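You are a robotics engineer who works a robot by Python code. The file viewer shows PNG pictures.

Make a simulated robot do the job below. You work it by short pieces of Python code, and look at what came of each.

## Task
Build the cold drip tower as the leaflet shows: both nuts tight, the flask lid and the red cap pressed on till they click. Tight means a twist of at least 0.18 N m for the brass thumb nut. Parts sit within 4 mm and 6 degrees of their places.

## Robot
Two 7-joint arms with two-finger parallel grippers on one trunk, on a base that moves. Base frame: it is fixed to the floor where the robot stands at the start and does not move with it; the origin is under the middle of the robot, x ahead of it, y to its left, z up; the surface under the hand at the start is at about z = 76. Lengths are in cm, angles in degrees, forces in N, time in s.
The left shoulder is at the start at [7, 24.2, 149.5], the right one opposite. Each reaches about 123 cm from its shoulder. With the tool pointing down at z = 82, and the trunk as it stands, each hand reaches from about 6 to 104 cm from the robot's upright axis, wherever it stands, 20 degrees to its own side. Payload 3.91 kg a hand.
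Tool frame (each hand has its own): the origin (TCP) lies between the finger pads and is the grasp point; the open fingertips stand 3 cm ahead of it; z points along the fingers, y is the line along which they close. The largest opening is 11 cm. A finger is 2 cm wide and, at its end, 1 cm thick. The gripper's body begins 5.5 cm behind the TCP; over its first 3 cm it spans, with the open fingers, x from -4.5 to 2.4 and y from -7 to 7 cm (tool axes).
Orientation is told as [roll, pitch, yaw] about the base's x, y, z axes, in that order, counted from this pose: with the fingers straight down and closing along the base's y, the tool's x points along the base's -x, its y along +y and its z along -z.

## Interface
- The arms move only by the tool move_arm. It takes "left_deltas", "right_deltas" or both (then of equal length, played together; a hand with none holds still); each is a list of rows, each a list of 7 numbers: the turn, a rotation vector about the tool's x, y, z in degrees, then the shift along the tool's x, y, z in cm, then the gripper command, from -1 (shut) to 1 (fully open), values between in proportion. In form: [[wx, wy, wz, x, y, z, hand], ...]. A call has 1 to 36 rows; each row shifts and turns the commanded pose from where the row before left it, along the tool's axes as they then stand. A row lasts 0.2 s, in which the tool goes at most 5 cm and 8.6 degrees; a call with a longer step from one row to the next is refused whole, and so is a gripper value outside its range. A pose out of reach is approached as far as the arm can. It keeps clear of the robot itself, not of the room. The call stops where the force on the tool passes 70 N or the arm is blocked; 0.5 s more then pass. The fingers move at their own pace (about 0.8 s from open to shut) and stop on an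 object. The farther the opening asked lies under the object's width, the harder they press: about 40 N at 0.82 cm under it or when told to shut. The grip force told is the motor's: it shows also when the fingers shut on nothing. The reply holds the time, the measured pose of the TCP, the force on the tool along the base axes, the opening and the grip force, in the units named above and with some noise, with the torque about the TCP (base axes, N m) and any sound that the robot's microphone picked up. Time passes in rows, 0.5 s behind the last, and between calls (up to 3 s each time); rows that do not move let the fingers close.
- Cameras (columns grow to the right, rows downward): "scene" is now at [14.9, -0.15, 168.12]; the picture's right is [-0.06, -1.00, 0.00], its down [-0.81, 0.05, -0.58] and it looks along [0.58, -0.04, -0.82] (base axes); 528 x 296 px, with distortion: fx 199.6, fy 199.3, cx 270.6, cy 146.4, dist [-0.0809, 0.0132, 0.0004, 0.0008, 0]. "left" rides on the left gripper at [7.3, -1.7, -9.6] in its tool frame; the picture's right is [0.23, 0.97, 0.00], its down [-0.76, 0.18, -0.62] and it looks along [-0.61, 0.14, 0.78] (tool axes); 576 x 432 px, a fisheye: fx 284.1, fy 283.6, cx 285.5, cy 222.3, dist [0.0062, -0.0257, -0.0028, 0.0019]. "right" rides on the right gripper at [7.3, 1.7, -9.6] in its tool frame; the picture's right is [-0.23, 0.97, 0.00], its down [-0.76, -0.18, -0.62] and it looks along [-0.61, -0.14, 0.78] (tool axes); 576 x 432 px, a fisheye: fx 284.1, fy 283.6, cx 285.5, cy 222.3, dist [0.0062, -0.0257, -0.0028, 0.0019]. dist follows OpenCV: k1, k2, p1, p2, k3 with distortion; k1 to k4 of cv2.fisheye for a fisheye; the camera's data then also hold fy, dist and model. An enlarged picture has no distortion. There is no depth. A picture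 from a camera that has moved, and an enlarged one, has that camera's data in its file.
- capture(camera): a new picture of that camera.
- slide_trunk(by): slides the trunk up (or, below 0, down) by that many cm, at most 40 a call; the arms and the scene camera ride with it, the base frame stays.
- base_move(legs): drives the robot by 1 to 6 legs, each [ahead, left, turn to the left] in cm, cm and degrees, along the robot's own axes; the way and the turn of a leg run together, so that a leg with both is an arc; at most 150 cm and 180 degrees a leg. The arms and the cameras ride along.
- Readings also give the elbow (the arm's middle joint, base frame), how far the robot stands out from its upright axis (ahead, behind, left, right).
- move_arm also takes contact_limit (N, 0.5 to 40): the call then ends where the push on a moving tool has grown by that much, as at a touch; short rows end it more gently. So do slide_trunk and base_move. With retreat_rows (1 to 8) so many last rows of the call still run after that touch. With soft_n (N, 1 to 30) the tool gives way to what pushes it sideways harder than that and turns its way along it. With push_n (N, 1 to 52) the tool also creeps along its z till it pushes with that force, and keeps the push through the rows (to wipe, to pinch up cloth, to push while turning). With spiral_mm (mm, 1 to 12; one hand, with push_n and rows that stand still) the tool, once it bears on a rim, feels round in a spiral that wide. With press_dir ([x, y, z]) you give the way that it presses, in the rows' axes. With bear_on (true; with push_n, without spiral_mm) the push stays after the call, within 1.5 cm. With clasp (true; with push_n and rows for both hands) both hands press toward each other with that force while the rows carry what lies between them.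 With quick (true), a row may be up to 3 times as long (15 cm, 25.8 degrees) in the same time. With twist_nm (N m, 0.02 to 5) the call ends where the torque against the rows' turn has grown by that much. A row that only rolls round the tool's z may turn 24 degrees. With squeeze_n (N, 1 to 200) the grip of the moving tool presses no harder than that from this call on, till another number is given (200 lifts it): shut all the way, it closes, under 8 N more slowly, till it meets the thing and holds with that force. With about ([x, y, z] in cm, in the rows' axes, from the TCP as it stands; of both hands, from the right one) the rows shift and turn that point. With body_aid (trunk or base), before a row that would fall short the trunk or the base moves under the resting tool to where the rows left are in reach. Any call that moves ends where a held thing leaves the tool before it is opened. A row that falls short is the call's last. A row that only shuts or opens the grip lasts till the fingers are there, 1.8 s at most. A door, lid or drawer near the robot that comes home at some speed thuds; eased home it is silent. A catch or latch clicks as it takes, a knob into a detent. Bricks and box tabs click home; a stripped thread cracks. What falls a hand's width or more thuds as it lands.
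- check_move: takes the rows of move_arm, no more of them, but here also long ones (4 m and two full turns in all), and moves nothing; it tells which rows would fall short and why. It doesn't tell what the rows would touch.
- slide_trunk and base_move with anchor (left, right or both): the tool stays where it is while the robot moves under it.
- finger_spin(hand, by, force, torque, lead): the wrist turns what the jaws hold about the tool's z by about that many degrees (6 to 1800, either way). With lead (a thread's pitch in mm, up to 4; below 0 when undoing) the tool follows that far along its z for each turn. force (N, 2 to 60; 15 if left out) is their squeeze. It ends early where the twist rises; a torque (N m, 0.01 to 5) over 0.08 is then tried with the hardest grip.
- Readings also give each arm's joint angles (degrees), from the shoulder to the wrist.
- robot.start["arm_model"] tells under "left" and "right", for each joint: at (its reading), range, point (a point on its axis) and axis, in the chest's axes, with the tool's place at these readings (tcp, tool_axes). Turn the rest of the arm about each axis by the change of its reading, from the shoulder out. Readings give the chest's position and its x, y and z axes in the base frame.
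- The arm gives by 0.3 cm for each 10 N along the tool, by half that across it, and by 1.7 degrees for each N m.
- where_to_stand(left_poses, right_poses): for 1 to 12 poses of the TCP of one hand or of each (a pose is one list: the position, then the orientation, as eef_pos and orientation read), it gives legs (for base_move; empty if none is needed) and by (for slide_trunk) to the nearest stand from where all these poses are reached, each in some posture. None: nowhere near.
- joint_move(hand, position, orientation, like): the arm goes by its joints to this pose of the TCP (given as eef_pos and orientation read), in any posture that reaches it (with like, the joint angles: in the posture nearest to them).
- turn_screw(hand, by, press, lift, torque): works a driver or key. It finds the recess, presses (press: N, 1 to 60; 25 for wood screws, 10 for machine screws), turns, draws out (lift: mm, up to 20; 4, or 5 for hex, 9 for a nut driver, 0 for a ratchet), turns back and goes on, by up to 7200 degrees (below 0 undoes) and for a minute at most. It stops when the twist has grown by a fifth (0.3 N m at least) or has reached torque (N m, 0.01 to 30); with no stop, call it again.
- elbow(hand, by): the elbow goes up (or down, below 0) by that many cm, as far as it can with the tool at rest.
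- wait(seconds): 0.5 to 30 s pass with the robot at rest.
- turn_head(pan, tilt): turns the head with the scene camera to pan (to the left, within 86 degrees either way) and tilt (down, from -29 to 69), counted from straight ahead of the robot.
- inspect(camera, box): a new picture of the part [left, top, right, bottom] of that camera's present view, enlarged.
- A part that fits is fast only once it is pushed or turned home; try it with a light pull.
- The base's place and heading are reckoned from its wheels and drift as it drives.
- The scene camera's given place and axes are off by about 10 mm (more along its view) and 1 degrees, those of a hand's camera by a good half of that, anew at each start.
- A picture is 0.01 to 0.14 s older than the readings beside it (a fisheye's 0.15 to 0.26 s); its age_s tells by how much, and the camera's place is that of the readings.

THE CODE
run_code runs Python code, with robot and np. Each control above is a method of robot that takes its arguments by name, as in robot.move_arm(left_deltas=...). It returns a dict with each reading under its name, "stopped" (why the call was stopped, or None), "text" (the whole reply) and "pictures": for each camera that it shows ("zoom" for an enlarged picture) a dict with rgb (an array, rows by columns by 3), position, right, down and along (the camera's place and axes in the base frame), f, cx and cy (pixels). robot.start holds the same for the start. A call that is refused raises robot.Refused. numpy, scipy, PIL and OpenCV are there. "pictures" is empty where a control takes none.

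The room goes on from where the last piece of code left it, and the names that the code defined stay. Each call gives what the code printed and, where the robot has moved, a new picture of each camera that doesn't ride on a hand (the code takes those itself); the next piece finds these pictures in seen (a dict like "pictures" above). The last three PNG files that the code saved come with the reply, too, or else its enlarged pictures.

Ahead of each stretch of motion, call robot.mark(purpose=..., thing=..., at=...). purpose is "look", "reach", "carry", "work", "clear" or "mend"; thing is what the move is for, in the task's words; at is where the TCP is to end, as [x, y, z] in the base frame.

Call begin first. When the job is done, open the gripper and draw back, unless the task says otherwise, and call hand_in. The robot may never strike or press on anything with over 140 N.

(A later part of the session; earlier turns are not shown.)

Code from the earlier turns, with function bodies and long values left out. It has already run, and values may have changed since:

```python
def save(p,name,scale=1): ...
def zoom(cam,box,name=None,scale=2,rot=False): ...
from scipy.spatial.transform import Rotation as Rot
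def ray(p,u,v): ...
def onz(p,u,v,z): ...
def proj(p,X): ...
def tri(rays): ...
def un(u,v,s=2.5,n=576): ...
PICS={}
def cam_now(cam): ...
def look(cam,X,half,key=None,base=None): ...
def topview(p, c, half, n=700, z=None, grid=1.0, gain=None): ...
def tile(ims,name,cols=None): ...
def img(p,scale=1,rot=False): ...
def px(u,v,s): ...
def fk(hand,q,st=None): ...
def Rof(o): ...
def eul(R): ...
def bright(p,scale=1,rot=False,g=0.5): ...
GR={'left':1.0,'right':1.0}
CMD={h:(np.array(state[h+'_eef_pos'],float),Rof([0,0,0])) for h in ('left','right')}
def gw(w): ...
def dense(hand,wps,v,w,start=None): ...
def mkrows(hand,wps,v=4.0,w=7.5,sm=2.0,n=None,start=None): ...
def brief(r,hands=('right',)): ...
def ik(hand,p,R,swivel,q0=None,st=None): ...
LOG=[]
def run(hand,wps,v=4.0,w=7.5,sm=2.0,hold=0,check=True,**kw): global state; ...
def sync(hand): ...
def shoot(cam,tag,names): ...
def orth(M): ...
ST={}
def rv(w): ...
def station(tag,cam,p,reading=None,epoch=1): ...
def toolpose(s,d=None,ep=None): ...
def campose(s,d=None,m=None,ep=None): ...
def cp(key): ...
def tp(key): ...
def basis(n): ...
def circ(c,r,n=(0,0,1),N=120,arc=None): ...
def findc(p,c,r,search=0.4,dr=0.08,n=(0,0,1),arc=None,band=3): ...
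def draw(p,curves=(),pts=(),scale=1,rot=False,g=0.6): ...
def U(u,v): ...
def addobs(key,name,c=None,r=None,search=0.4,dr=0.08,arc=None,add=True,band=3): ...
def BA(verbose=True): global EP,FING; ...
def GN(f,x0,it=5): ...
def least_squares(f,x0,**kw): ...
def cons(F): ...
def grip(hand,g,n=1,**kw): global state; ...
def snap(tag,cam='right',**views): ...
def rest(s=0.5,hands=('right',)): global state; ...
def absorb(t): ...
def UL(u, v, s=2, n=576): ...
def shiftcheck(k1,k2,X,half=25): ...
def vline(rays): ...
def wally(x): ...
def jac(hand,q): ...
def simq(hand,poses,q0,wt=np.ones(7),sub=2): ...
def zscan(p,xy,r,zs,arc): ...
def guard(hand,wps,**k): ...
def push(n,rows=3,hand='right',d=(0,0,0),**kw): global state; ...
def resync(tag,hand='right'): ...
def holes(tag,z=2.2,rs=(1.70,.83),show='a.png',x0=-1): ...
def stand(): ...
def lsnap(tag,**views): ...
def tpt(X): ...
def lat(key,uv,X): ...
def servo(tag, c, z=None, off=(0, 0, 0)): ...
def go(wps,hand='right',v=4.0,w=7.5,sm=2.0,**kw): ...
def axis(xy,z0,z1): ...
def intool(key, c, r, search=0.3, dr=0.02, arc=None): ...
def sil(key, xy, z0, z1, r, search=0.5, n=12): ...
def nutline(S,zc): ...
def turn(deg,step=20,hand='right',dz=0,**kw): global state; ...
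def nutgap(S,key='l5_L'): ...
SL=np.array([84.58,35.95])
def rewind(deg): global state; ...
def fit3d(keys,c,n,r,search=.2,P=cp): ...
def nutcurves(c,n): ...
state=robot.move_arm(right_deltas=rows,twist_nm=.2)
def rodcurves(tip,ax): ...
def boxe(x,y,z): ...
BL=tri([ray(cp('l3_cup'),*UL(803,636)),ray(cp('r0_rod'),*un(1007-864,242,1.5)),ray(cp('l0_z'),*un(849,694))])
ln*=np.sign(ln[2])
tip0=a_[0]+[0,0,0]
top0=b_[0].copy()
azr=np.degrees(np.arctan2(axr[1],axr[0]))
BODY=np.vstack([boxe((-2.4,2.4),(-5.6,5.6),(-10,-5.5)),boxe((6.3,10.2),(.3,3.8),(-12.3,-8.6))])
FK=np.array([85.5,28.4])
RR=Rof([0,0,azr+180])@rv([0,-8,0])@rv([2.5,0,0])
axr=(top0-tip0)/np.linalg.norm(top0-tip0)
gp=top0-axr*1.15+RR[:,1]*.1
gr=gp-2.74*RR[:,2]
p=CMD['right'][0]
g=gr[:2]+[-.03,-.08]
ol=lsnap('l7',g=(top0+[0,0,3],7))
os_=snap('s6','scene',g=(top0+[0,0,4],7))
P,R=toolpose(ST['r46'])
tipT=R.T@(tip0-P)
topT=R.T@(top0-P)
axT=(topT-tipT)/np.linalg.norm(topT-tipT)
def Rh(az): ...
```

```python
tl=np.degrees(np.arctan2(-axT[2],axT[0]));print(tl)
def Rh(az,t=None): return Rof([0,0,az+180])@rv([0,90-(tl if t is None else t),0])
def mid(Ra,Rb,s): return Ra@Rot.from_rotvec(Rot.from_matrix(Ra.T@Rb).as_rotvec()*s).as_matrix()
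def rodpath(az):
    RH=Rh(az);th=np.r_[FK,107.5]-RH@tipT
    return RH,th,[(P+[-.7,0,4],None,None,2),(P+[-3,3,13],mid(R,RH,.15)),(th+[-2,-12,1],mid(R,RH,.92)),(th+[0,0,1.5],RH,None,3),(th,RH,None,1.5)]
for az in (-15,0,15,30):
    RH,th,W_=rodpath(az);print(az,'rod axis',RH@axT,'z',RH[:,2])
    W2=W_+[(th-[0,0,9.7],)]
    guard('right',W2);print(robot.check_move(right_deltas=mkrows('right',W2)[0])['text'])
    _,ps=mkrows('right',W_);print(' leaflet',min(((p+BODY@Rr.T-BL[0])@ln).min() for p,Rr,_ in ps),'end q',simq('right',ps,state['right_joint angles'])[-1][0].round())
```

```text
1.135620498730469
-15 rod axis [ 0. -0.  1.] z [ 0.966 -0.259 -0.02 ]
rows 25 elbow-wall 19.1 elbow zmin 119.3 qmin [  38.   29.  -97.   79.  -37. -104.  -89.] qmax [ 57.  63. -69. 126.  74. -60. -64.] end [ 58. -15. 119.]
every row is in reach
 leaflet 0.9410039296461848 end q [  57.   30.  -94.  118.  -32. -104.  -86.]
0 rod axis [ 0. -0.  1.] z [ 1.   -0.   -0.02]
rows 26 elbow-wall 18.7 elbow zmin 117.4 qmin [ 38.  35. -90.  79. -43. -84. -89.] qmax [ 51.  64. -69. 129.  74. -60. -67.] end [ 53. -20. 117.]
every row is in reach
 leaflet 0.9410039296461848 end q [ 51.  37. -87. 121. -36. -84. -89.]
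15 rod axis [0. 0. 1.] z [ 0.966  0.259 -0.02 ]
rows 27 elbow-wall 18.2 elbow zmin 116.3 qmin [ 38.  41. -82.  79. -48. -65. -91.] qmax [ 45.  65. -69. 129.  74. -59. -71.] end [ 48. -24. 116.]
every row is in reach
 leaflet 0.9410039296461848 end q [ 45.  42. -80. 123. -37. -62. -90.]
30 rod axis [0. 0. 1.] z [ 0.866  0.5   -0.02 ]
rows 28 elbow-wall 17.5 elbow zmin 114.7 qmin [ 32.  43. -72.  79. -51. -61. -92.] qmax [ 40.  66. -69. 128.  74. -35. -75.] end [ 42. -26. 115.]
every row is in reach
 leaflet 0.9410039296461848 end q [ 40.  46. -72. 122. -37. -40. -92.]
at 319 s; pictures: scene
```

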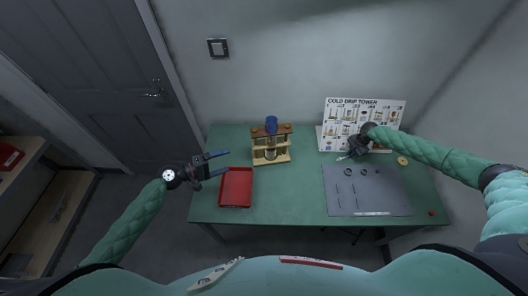

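```python
RH,th,W_=rodpath(15)
robot.mark(purpose='carry',thing='white valve rod',at=[*map(float,th-[0,0,9.5])])
go(W_,hold=2,w=7)
o=snap('r47',top=(tpt(topT),2.5),w=([*FK,105.8],5))
ol=lsnap('l8',r=([*FK,111],7),t=([*FK,107.5],3));os_=snap('s7','scene',g=([*FK,108],6))
P,R=toolpose(ST['r47'])
tile([draw(cp('l8_r'),rodcurves(P+R@tipT,R@axT),scale=1.5,rot=-90),draw(cp('r47_w'),[circ([*FK,105.76],2.86)]+rodcurves(P+R@tipT,R@axT),scale=1.5,rot=False)],'a.png')
draw(cp('s7_g'),[circ([*FK,105.76],2.86)]+rodcurves(P+R@tipT,R@axT),scale=2.5).save('b.png')
```

```text
rows 25 elbow-wall 18.2 elbow zmin 119.9 qmin [ 38.  42. -80.  79. -37. -65. -91.] qmax [ 45.  65. -69. 129.  74. -59. -71.] end [ 50. -26. 120.]
t 325.1 stopped: None
  right [82.9, 27.66, 116.19] [22.8, 88.8, -142.2] F [0.4, -0.4, -0.8] M [-0.01, 0.01, 0.0] w 0.69 19.6 q [44.1, 42.5, -79.4, 122.8, -38.6, -62.1, -90.6] elb [50.04, -25.43, 119.49]
  > right joints allow a turn about the tool's z of: [260.0, -130.0]
r47 pose-cmd [ 0.104  0.056 -0.145] [-0.47  -0.137  0.023]
l8 pose-cmd [-0.062 -0.109  0.038] [ 0.012 -0.134 -0.114]
at 325 s; pictures: scene, a.png, b.png
```

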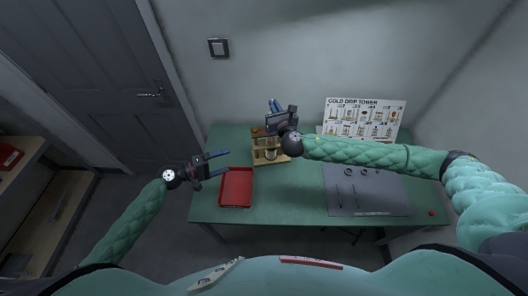

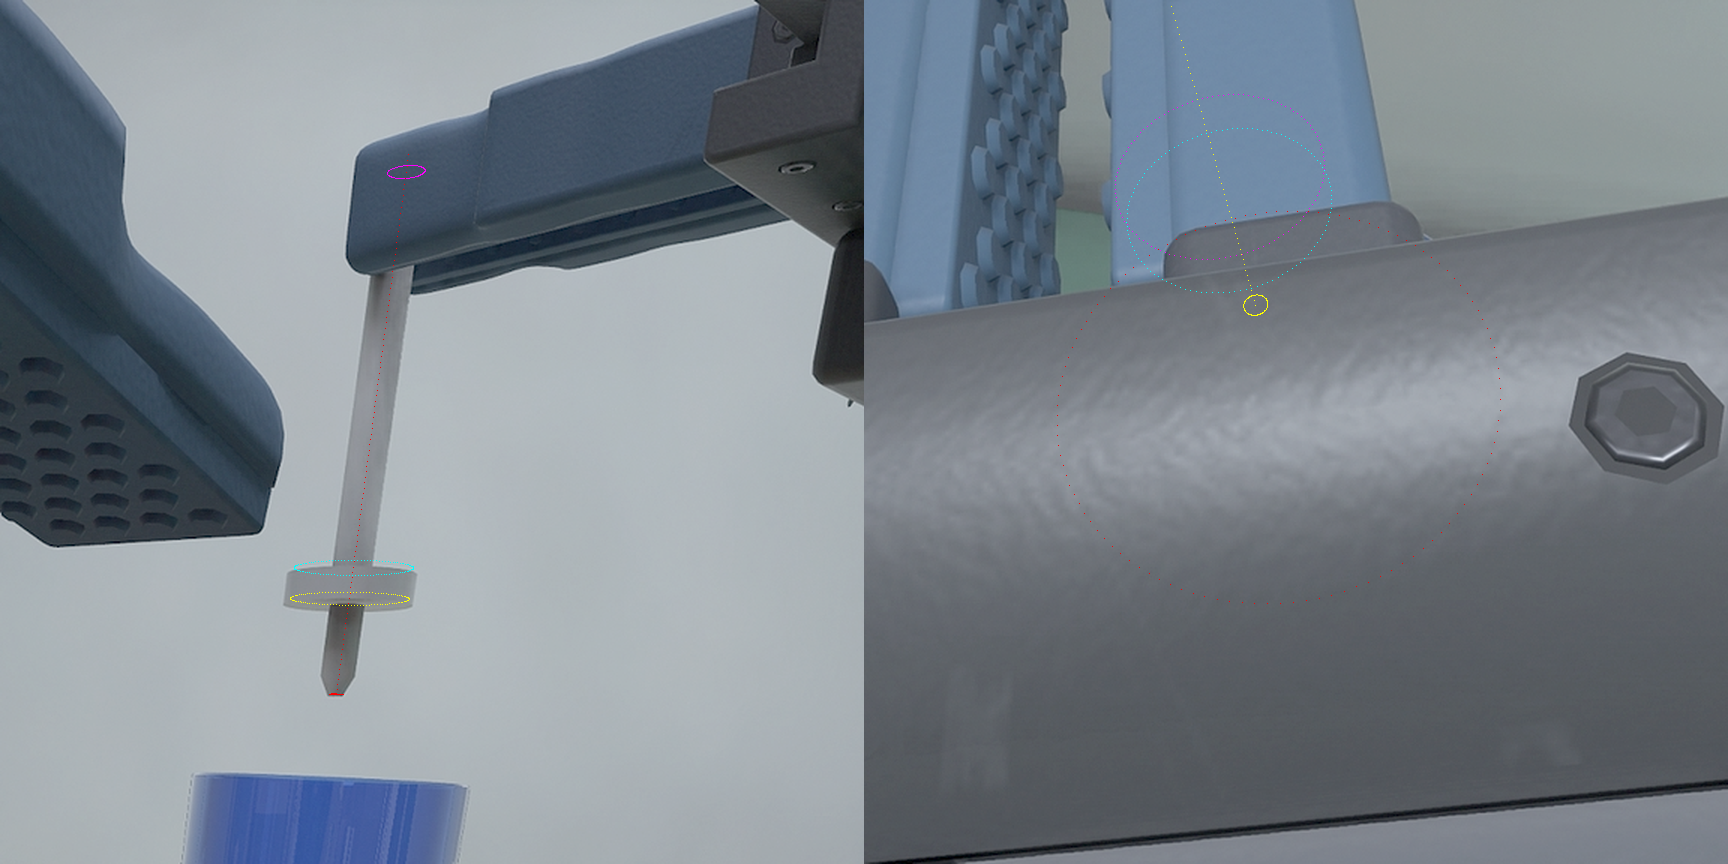

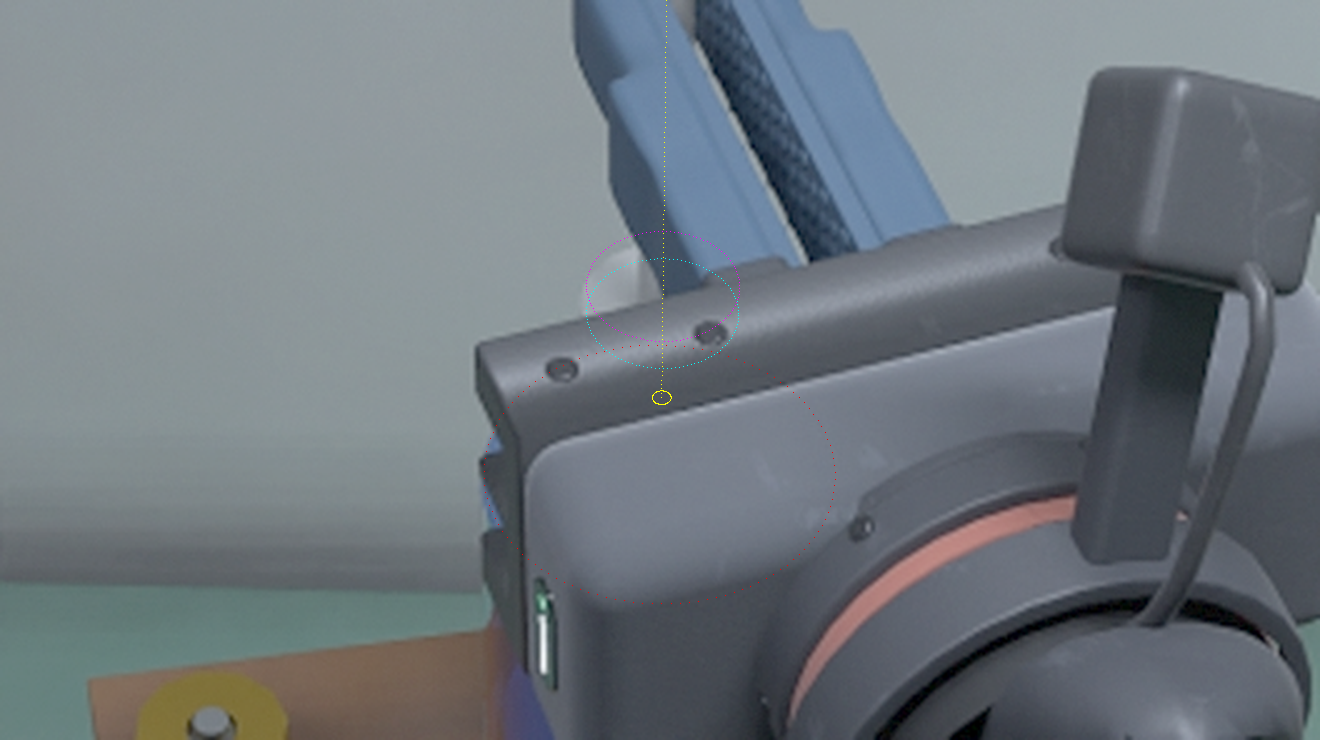

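```python
import inspect as _i
a,b=lsnap('l9',w=([85.5,28.4,107],12),z=([85.5,28.4,104],6))
tip=tpt(tipT);top=tpt(topT);print(tip,top)
tile([draw(cp('l9_w'),[axis(FK,98,118)],scale=1.5,rot=-90),draw(cp('l9_z'),[axis(FK,98,110)],scale=1.5,rot=-90)],'a.png')
```

```text
l9 pose-cmd [-0.062 -0.109  0.038] [ 0.012 -0.134 -0.114]
[ 85.5  28.4 107.5] [ 85.5    28.4   117.469]
at 325 s; pictures: a.png
```

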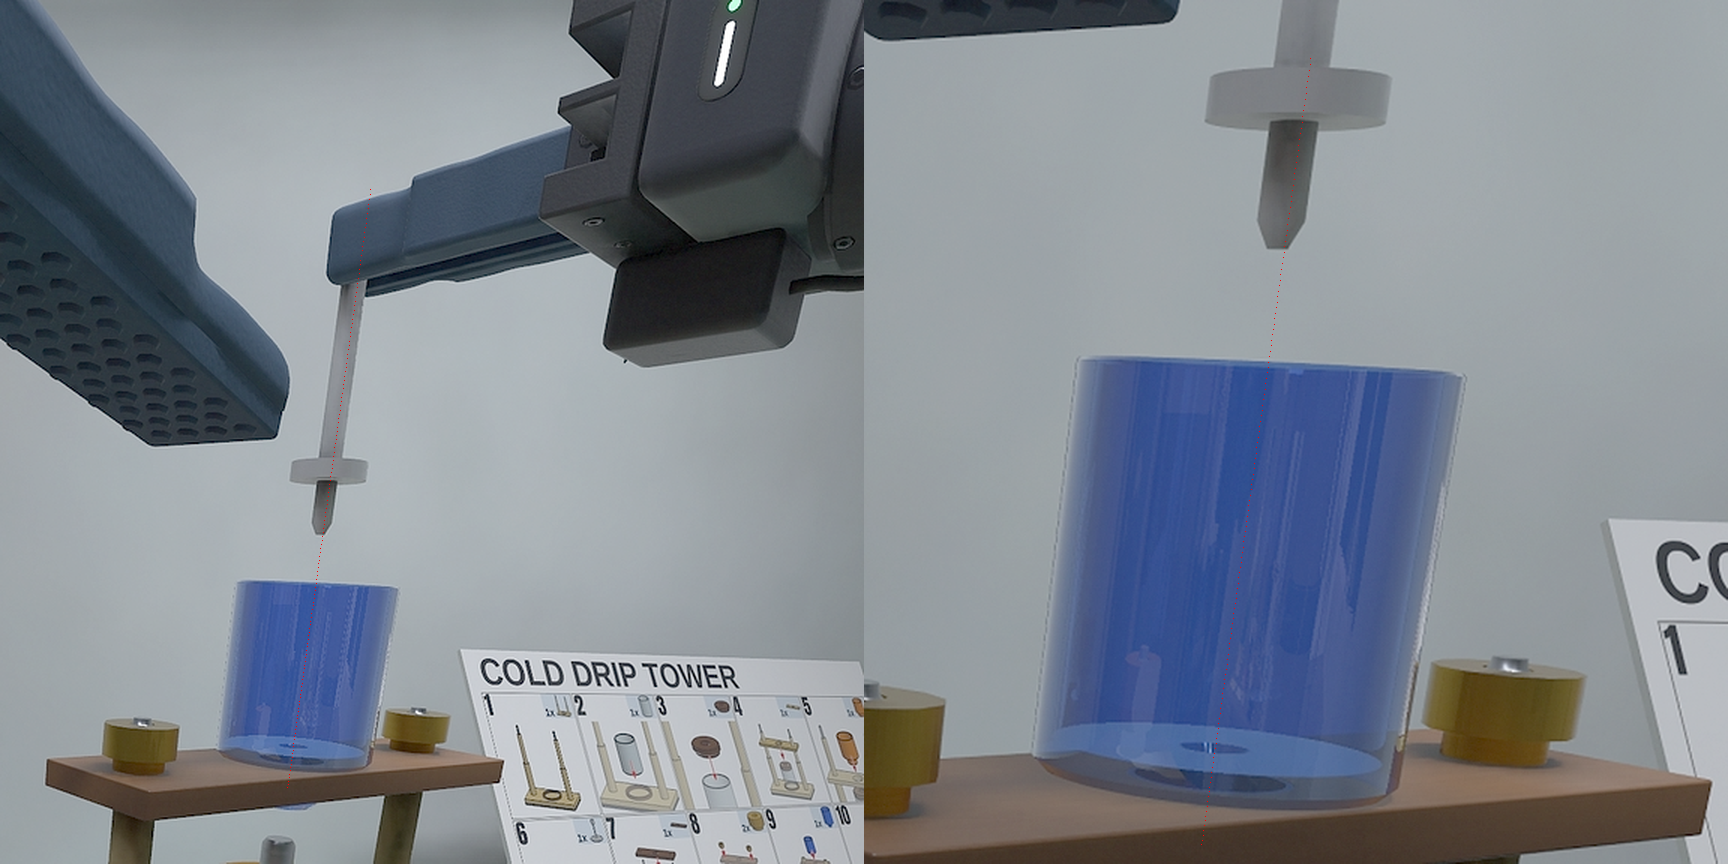

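```python
robot.mark(purpose='carry',thing='white valve rod',at=[82.85,27.66,106.75])
p0,R0=CMD['right']
t1=p0+np.array([-0.06,0,-7.1])
go([(t1,R0,None,2.0)],hold=2,sm=2)
a,=lsnap('l10',z=([85.5,28.4,102.5],5.5))
b,=snap('r48',z=([85.5,28.4,102],8))
c,=snap('s8','scene',z=([85.5,28.4,102],8))
tile([draw(cp('l10_z'),[axis(FK,98,110)],scale=1.5,rot=-90),draw(cp('r48_z'),[circ([*FK,105.76],2.86),circ([*FK,99.65],.5)],scale=1.5,rot=True)],'a.png')
draw(cp('s8_z'),[],scale=1.5).save('b.png')
```

```text
rows 6 elbow-wall 33.3 elbow zmin 117.1 qmin [ 40.  41. -81. 117. -45. -62. -90.] qmax [ 44.  42. -79. 123. -38. -60. -85.] end [ 48. -24. 117.]
t 326.8 stopped: None
  right [82.85, 27.78, 108.97] [22.0, 88.7, -143.0] F [0.2, -0.8, 0.0] M [-0.01, 0.02, 0.0] w 0.69 19.1 q [40.4, 41.3, -81.3, 117.0, -46.2, -59.9, -84.6] elb [48.26, -24.37, 116.9]
  > right joints allow a turn about the tool's z of: [300.0, -130.0]
l10 pose-cmd [-0.072 -0.114  0.037] [ 0.059 -0.11  -0.114]
r48 pose-cmd [ 0.066  0.033 -0.303] [-0.459 -0.12   0.037]
at 327 s; pictures: scene, a.png, b.png
```

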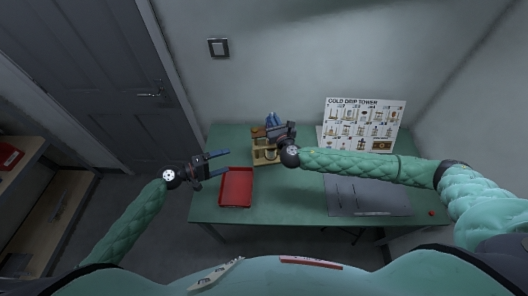

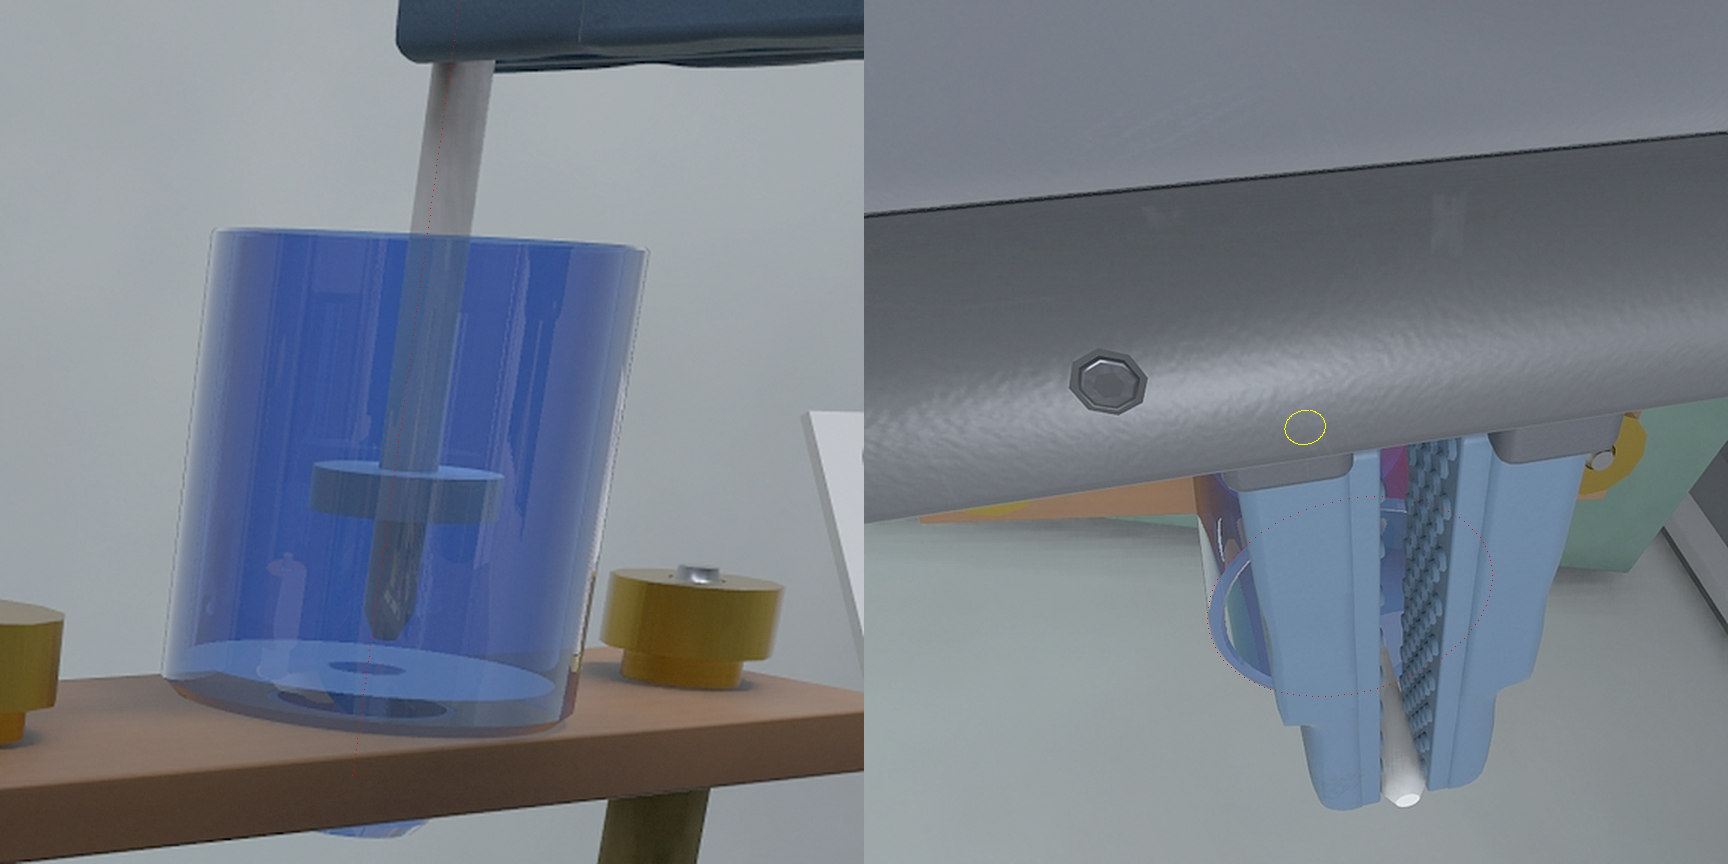

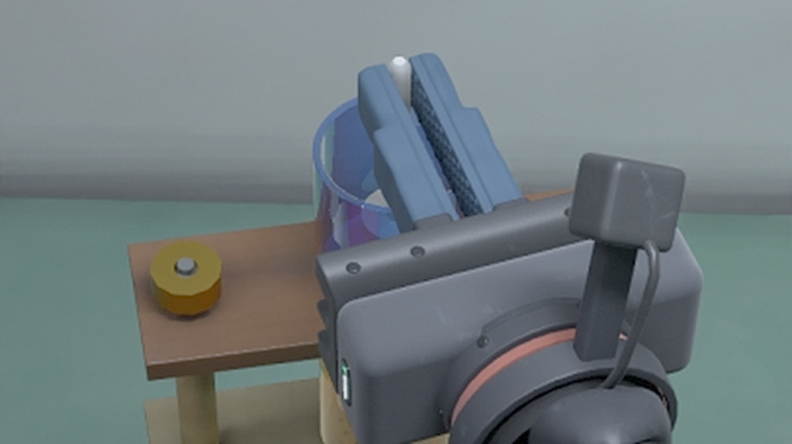

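```python
print('rod',sil('l10_z',FK,100.6,101.6,.35),sil('l10_z',FK,106,107.5,.35))
print('flask',sil('l10_z',FK,101,105,2.86))
print('before rod',sil('l9_z',FK,108,109,.35),'flask',sil('l9_z',FK,101,105,2.86))
b,c=snap('r49',z=([85.5,28.4,105.76],4),n=([*SL,100.9],2.5))
tile([draw(cp('r49_z'),[circ([*FK,105.76],2.86),circ([*FK,105.76],2.6)],scale=1.5,rot=True),draw(cp('r49_n'),[circ([*SL,100.96],.3,N=30)],scale=1.5,rot=True)],'a.png')
P,R=toolpose(ST['r49']);print(P+R@tipT,P+R@topT)
```

```text
rod (np.float64(-0.17999999999999972), np.float64(0.35000000000000003), array([0.673, 0.74 ])) (np.float64(-0.1649999999999997), np.float64(0.4000000000000001), array([0.673, 0.74 ]))
flask (np.float64(0.025000000000000466), np.float64(2.8099999999999996), array([0.673, 0.74 ]))
before rod (np.float64(0.11000000000000054), np.float64(0.35000000000000003), array([0.673, 0.74 ])) flask (np.float64(0.025000000000000466), np.float64(2.8099999999999996), array([0.673, 0.74 ]))
r49 pose-cmd [ 0.066  0.033 -0.303] [-0.459 -0.12   0.037]
[ 85.524  28.364 100.097] [ 85.504  28.444 110.065]
at 327 s; pictures: a.png
```

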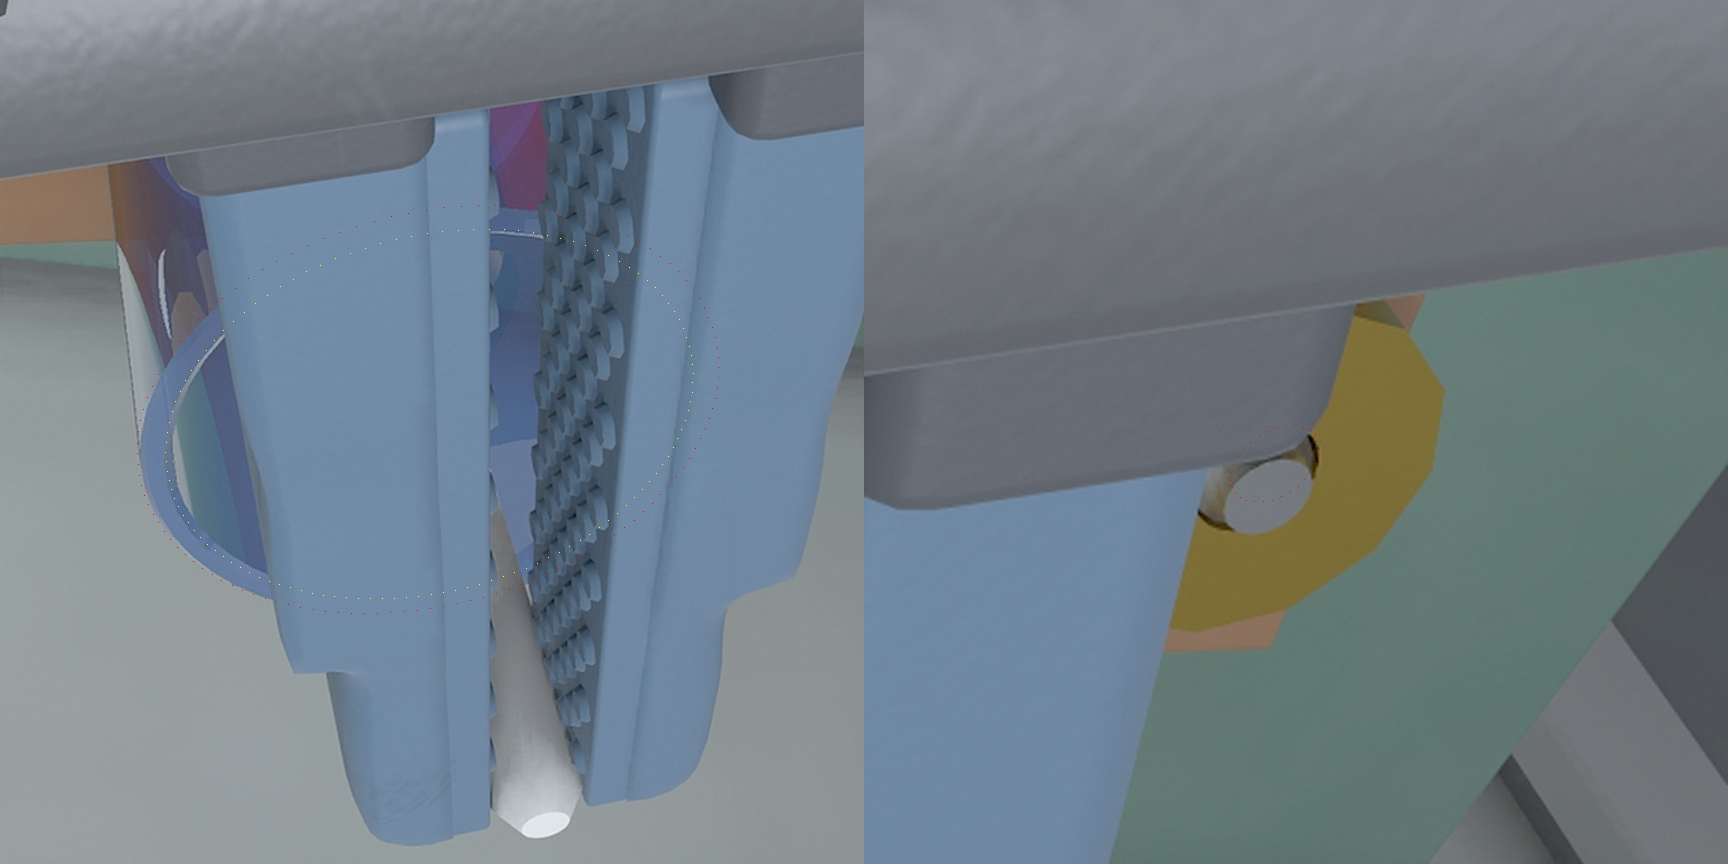

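```python
pl=cp('l10_z')
def onaxis(p,uv,xy):
    o,d=ray(p,*uv);t=((np.array(xy)-o[:2])@d[:2])/(d[:2]@d[:2]);return o+t*d
print(PICS['l10_z']['rgb'].shape)
print('tip',onaxis(pl,UL('l10_z',385,640,1.5),FK)) if 'key' in _i.signature(UL).parameters else None
```

```text
(576, 576, 3)
at 327 s; pictures: none, as the robot has not moved
```

```python
print('tip',onaxis(pl,UL(385,640,1.5),FK),'hole',onaxis(pl,UL(366,668,1.5),FK),'rim',onaxis(pl,UL(430,238,1.5),FK),'finger',onaxis(pl,UL(462,61,1.5),FK),'disc under',onaxis(pl,UL(404,512,1.5),FK))
pr=cp('r49_n');print('stud',onz(pr,*un(1267-864,496,1.5),100.96),SL)
pz=cp('r49_z')
rimpts=[(143,440),(155,508),(192,560),(235,587),(270,601),(160,378),(190,335),(220,307),(492,208),(538,209)]
Q=np.array([onz(pz,*un(u,v,1.5),105.76)[:2] for u,v in rimpts])
f=least_squares(lambda x:np.linalg.norm(Q-x[:2],axis=1)-2.84,FK);print(f.x,f.fun.round(2))
f=least_squares(lambda x:np.linalg.norm(Q-x[:2],axis=1)-x[2],[*FK,2.84]);print(f.x,f.fun.round(2))
print(pz['position'])
```

```text
tip [ 85.374  28.262 100.027] hole [85.515 28.416 99.599] rim [ 85.473  28.371 105.591] finger [ 85.408  28.299 107.892] disc under [ 85.363  28.251 101.859]
stud [ 84.827  36.017 100.96 ] [84.58 35.95]
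[85.517 28.413] [-0.01 -0.02  0.02  0.02  0.03  0.01  0.   -0.01  0.01  0.03]
[85.526 28.453  2.873] [-0.01 -0.02  0.01  0.    0.    0.01  0.01 -0.01 -0.01  0.01]
[ 74.327  23.599 116.274]
at 327 s; pictures: none, as the robot has not moved
```

```python
p0,R0=CMD['right']
go([(p0+[0.10,0.06,-0.4],R0,None,.2),(p0+[0.10,0.06,-2.0],R0,None,.3)],hold=2,sm=.01,contact_limit=4)
a,=lsnap('l11',z=([85.5,28.4,102.5],6.5))
draw(cp('l11_z'),[axis(FK,96,110)],scale=2,rot=-90).save('a.png')
```

```text
rows 8 elbow-wall 34.1 elbow zmin 116.5 qmin [ 40.  41. -82. 115. -47. -60. -85.] qmax [ 40.  41. -81. 117. -45. -59. -83.] end [ 47. -24. 116.]
t 329.0 stopped: None
  right [82.9, 27.7, 107.0] [22.0, 88.8, -142.9] F [-0.3, -0.2, -0.2] M [0.01, 0.0, 0.0] w 0.69 18.4 q [39.3, 40.6, -81.5, 115.0, -48.2, -59.1, -83.1] elb [47.84, -23.91, 116.3]
  > right joints allow a turn about the tool's z of: [320.0, -130.0]
l11 pose-cmd [-0.062 -0.109  0.037] [ 0.011 -0.131 -0.114]
at 329 s; pictures: scene, a.png
```

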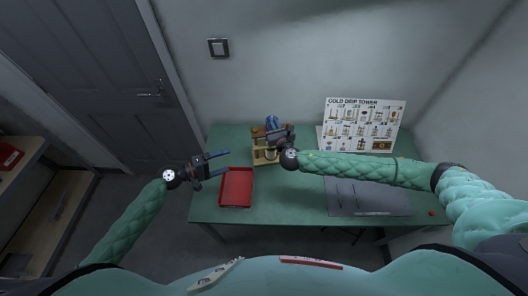

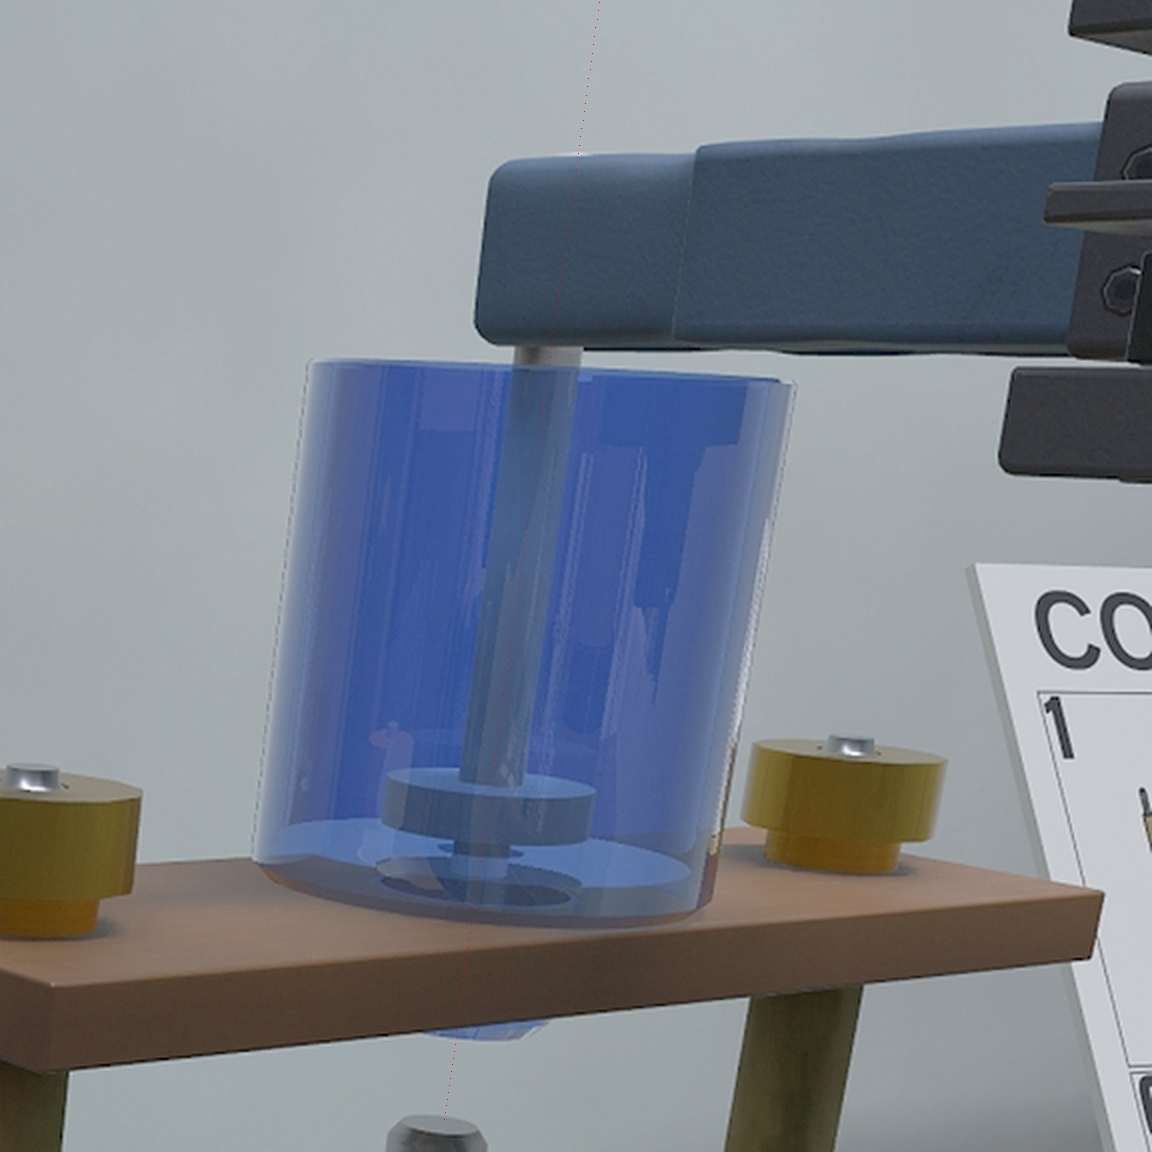

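```python
p0,R0=CMD['right']
RL=Rof([0,0,168])
TL=np.array([78.0,-44.33])
wps=[(p0+[-0.3,-0.08,2.6],R0,gw(2.6),1.6),(p0+[-4,-5,7],mid(R0,RL,.1),gw(3.5),3),([74,-5,110],mid(R0,RL,.62),gw(7.6),4.5),([76.5,-33,97],RL,gw(7.6),4.5),([*TL,88.5],RL,None,4),([*TL,84.5],RL,None,2.5)]
g0=GR['right'];GR['right']=gw(2.6)
guard('right',wps,v=4,w=7.5,sm=2)
rows,poses=mkrows('right',wps)
print(robot.check_move(right_deltas=rows)['text'])
GR['right']=g0
for p,R,g in poses[::2]: print(p.round(1),(p+R@[0,0,3]).round(1),'cam',(p+R@[7.3,1.7,-9.6]).round(1))
```

```text
rows 25 elbow-wall 12.8 elbow zmin 116.4 qmin [  39.   41.  -84.   68.  -47.  -64. -169.] qmax [ 54.  80. -78. 133.  88. -53. -84.] end [ 37. -40. 134.]
every row is in reach
[ 82.9  27.8 107.3] [ 85.8  28.5 107.2] cam [ 74.2  23.7 114.7]
[ 82.7  27.6 108.8] [ 85.6  28.4 108.7] cam [ 74.   23.6 116.3]
[ 80.7  25.1 112.1] [ 83.6  25.9 111.8] cam [ 72.6  21.2 120.3]
[ 78.4  19.5 113.7] [ 81.2  20.1 112.9] cam [ 71.6  15.9 123.2]
[ 76.8  11.  112.5] [ 79.4  11.4 111. ] cam [ 72.4   7.8 123.3]
[ 75.3   2.4 111.1] [ 77.5   2.7 109.1] cam [ 73.6  -0.5 122.8]
[ 74.3  -6.  109.3] [ 75.9  -5.9 106.8] cam [ 75.1  -8.8 121.1]
[ 74.8 -14.1 105.8] [ 76. -14. 103.] cam [ 77.6 -16.9 117.3]
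[ 75.5 -22.1 102.1] [ 76.2 -22.   99.2] cam [ 80.1 -25.  113. ]
[ 76.2 -30.   98.4] [ 76.4 -30.   95.4] cam [ 82.4 -33.1 108.4]
[ 77. -37.  94.] [ 77. -37.  91.] cam [ 83.8 -40.1 103.6]
[ 77.8 -42.8  89.3] [ 77.8 -42.8  86.3] cam [ 84.6 -46.   98.9]
[ 78.  -44.3  85.1] [ 78.  -44.3  82.1] cam [ 84.8 -47.5  94.7]
at 329 s; pictures: scene
```

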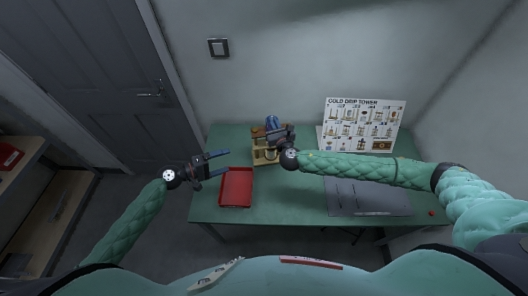

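```python
am=robot.start['arm_model']['right']
print([j['range'] for j in (am['joints'] if 'joints' in am else am)])
S=simq('right',poses,state['right_joint angles'])
for q,E in S[::2]: print(np.round(q),E.round())
import re
for t in LOG[-14:]:
    print([re.search(k+r': (.*)',t).group(1) for k in ['time','right_eef_pos','right_orientation','right_joint angles','right_elbow']])
print([wally(x) for x in (20,40,50,80)])
```

```text
Traceback (most recent call last):
  File "code101", line 2, in <module>
    print([j['range'] for j in (am['joints'] if 'joints' in am else am)])
           ~^^^^^^^^^
TypeError: string indices must be integers, not 'str'
at 329 s; pictures: none, as the robot has not moved
```

```python
print(am.keys())
J=am['joints'] if 'joints' in am else am
print({k:v['range'] for k,v in J.items() if isinstance(v,dict)} if isinstance(J,dict) else J)
S=simq('right',poses,state['right_joint angles'])
for q,E in S[::2]: print(np.round(q),E.round())
import re
for t in LOG[-14:]:
    print([re.search(k+r': (.*)',t).group(1) for k in ['time','right_eef_pos','right_orientation','right_joint angles','right_elbow']])
print([wally(x) for x in (20,40,50,80)])
```

```text
dict_keys(['at', 'range', 'point', 'axis', 'slides', 'tcp', 'tool_axes'])
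{}
[ 39.  41. -81. 116. -47. -59. -84.] [ 47. -24. 116.]
[ 41.  43. -81. 120. -42. -61. -86.] [ 47. -25. 118.]
[ 42.  48. -80. 127. -31. -64. -91.] [ 46. -29. 121.]
[ 44.  57. -79. 132. -14. -64. -92.] [ 42. -35. 127.]
[ 47.  66. -79. 133.   6. -60. -95.] [ 38. -40. 133.]
[  51.   75.  -79.  131.   27.  -56. -104.] [ 34. -43. 139.]
[  53.   79.  -80.  125.   45.  -54. -115.] [ 31. -44. 141.]
[  53.   80.  -82.  115.   59.  -54. -128.] [ 30. -44. 142.]
[  54.   79.  -82.  104.   71.  -57. -140.] [ 31. -44. 142.]
[  53.   76.  -83.   92.   80.  -61. -151.] [ 33. -43. 140.]
[  51.   74.  -84.   81.   84.  -58. -160.] [ 34. -42. 138.]
[  49.   70.  -84.   71.   87.  -55. -167.] [ 36. -41. 135.]
[  48.   68.  -84.   68.   88.  -53. -169.] [ 37. -40. 134.]
['291.3', '[86.44, 21.03, 102.81]', '[-0.2, 0.1, -33.4]', '[44.7, 32.5, -58.9, 100.6, 53.6, -98.3, 88.0]', '[54.61, -17.59, 116.96]']
['292.0', '[86.45, 21.02, 102.76]', '[-0.4, 0.0, -33.9]', '[44.6, 32.4, -58.9, 100.6, 53.6, -98.4, 88.5]', '[54.4, -17.83, 117.09]']
['296.8', '[67.87, -22.08, 90.29]', '[0.4, -0.1, -0.1]', '[22.3, 73.9, -57.0, 105.3, 64.2, -62.6, 32.2]', '[28.68, -42.63, 133.53]']
['298.2', '[68.0, -22.08, 84.55]', '[0.0, 0.0, 0.0]', '[21.9, 70.2, -59.6, 100.1, 61.7, -59.9, 31.5]', '[29.68, -40.97, 130.55]']
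['299.8', '[68.0, -22.06, 84.54]', '[-0.1, -0.1, 0.1]', '[21.9, 70.2, -59.6, 100.2, 61.4, -59.9, 31.6]', '[29.68, -40.97, 130.55]']
['305.7', '[85.42, 28.44, 107.95]', '[-0.2, 0.0, 35.2]', '[52.6, 28.9, -65.9, 102.4, 58.6, -99.6, 28.4]', '[59.86, -14.52, 120.98]']
['308.9', '[85.58, 28.41, 105.26]', '[-0.2, 0.0, 35.2]', '[51.3, 28.7, -66.7, 100.9, 57.1, -97.7, 27.5]', '[59.14, -14.55, 119.95]']
['309.4', '[85.57, 28.41, 105.23]', '[-0.2, 0.1, 35.2]', '[51.3, 28.6, -66.7, 100.8, 57.1, -97.7, 27.5]', '[59.17, -14.32, 120.01]']
['315.1', '[83.65, -15.11, 82.1]', '[-2.4, -8.1, 109.5]', '[39.5, 55.9, -69.6, 81.6, 74.3, -60.7, -87.3]', '[42.46, -34.35, 124.73]']
['318.1', '[83.59, -15.08, 79.18]', '[-2.4, -8.1, 109.5]', '[38.3, 54.0, -69.7, 78.2, 74.0, -59.0, -88.9]', '[42.76, -33.43, 122.98]']
['319.0', '[83.6, -15.11, 79.19]', '[-2.6, -8.3, 109.6]', '[38.2, 54.1, -69.6, 78.2, 74.2, -58.9, -89.1]', '[42.23, -33.21, 123.07]']
['325.1', '[82.9, 27.66, 116.19]', '[22.8, 88.8, -142.2]', '[44.1, 42.5, -79.4, 122.8, -38.6, -62.1, -90.6]', '[50.04, -25.43, 119.49]']
['326.8', '[82.85, 27.78, 108.97]', '[22.0, 88.7, -143.0]', '[40.4, 41.3, -81.3, 117.0, -46.2, -59.9, -84.6]', '[48.26, -24.37, 116.9]']
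['329.0', '[82.9, 27.7, 107.0]', '[22.0, 88.8, -142.9]', '[39.3, 40.6, -81.5, 115.0, -48.2, -59.1, -83.1]', '[47.84, -23.91, 116.3]']
[-56.1667, -57.8767, -58.7317, -61.2967]
at 329 s; pictures: none, as the robot has not moved
```

```python
print(am['range'])
RL=Rof([0,0,155])
robot.mark(purpose='clear',thing='white valve rod',at=[82.6,27.6,109.8])
grip('right',gw(2.6))
a,=lsnap('l12',z=([85.5,28.4,102.5],6.5))
assert state['right_grip_width']>2.2
robot.mark(purpose='reach',thing='flask lid',at=[*TL,80.1])
wps=[(p0+[-0.3,-0.08,2.8],R0,gw(2.6),1.6),(p0+[-3,-5,6.5],mid(R0,RL,.1),gw(3.5),3),([77,-5,108],mid(R0,RL,.62),gw(7.4),4.5),([77.5,-33,96],RL,gw(7.4),4.5),([*TL,88],RL,None,4),([*TL,84],RL,None,2.5)]
go(wps,hold=2)
b,=lsnap('l13',z=([85.5,28.4,102.5],6.5))
c,=snap('r50',z=([*TL,77.57],4.5))
im=addobs('r50_z','tlid',np.r_[TL,77.57],2.746,search=.8,add=False)
tile([draw(cp('l13_z'),[axis(FK,96,110)],scale=1.5,rot=-90),draw(cp('r50_z'),[circ(im.fit['c'],im.fit['r'])],scale=1.5,rot=True)],'a.png')
bright(PICS['r50_full'],2,True).save('b.png')
```

```text
[[-66.0, 170.0], [-23.0, 147.0], [-147.0, 147.0], [2.0, 144.0], [-164.0, 164.0], [-115.0, 115.0], [-172.0, 172.0]]
t 329.6 stopped: None
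  right [82.86, 27.76, 107.1] [21.8, 88.8, -143.1] F [0.7, 1.1, 0.0] M [0.0, 0.0, 0.0] w 2.58 0.0 q [39.4, 40.7, -81.5, 115.0, -48.0, -59.1, -83.2] elb [47.84, -23.91, 116.3]
  > right joints allow a turn about the tool's z of: [320.0, -130.0]
l12 pose-cmd [-0.072 -0.114  0.037] [ 0.013 -0.133 -0.114]
rows 25 elbow-wall 13.6 elbow zmin 116.5 qmin [  40.   41.  -81.   67.  -47.  -65. -156.] qmax [ 51.  77. -77. 130.  87. -54. -83.] end [ 37. -40. 133.]
t 335.9 stopped: None
  right [77.99, -44.24, 84.21] [0.4, 0.2, 154.9] F [0.0, -0.5, 0.4] M [-0.01, -0.01, 0.0] w 7.37 0.0 q [45.1, 67.9, -80.2, 68.1, 85.7, -53.9, -154.7] elb [37.42, -40.0, 133.36]
  > right joints allow a turn about the tool's z of: [320.0, -10.0]
l13 pose-cmd [-0.129 -0.323  0.141] [ 0.089 -0.132 -0.105]
r50 pose-cmd [0.038 0.024 0.205] [-0.532 -0.014 -0.07 ]
r50_z tlid [ 77.984 -44.069  77.57 ] 2.787 rms 0.49 82
at 336 s; pictures: scene, a.png, b.png
```

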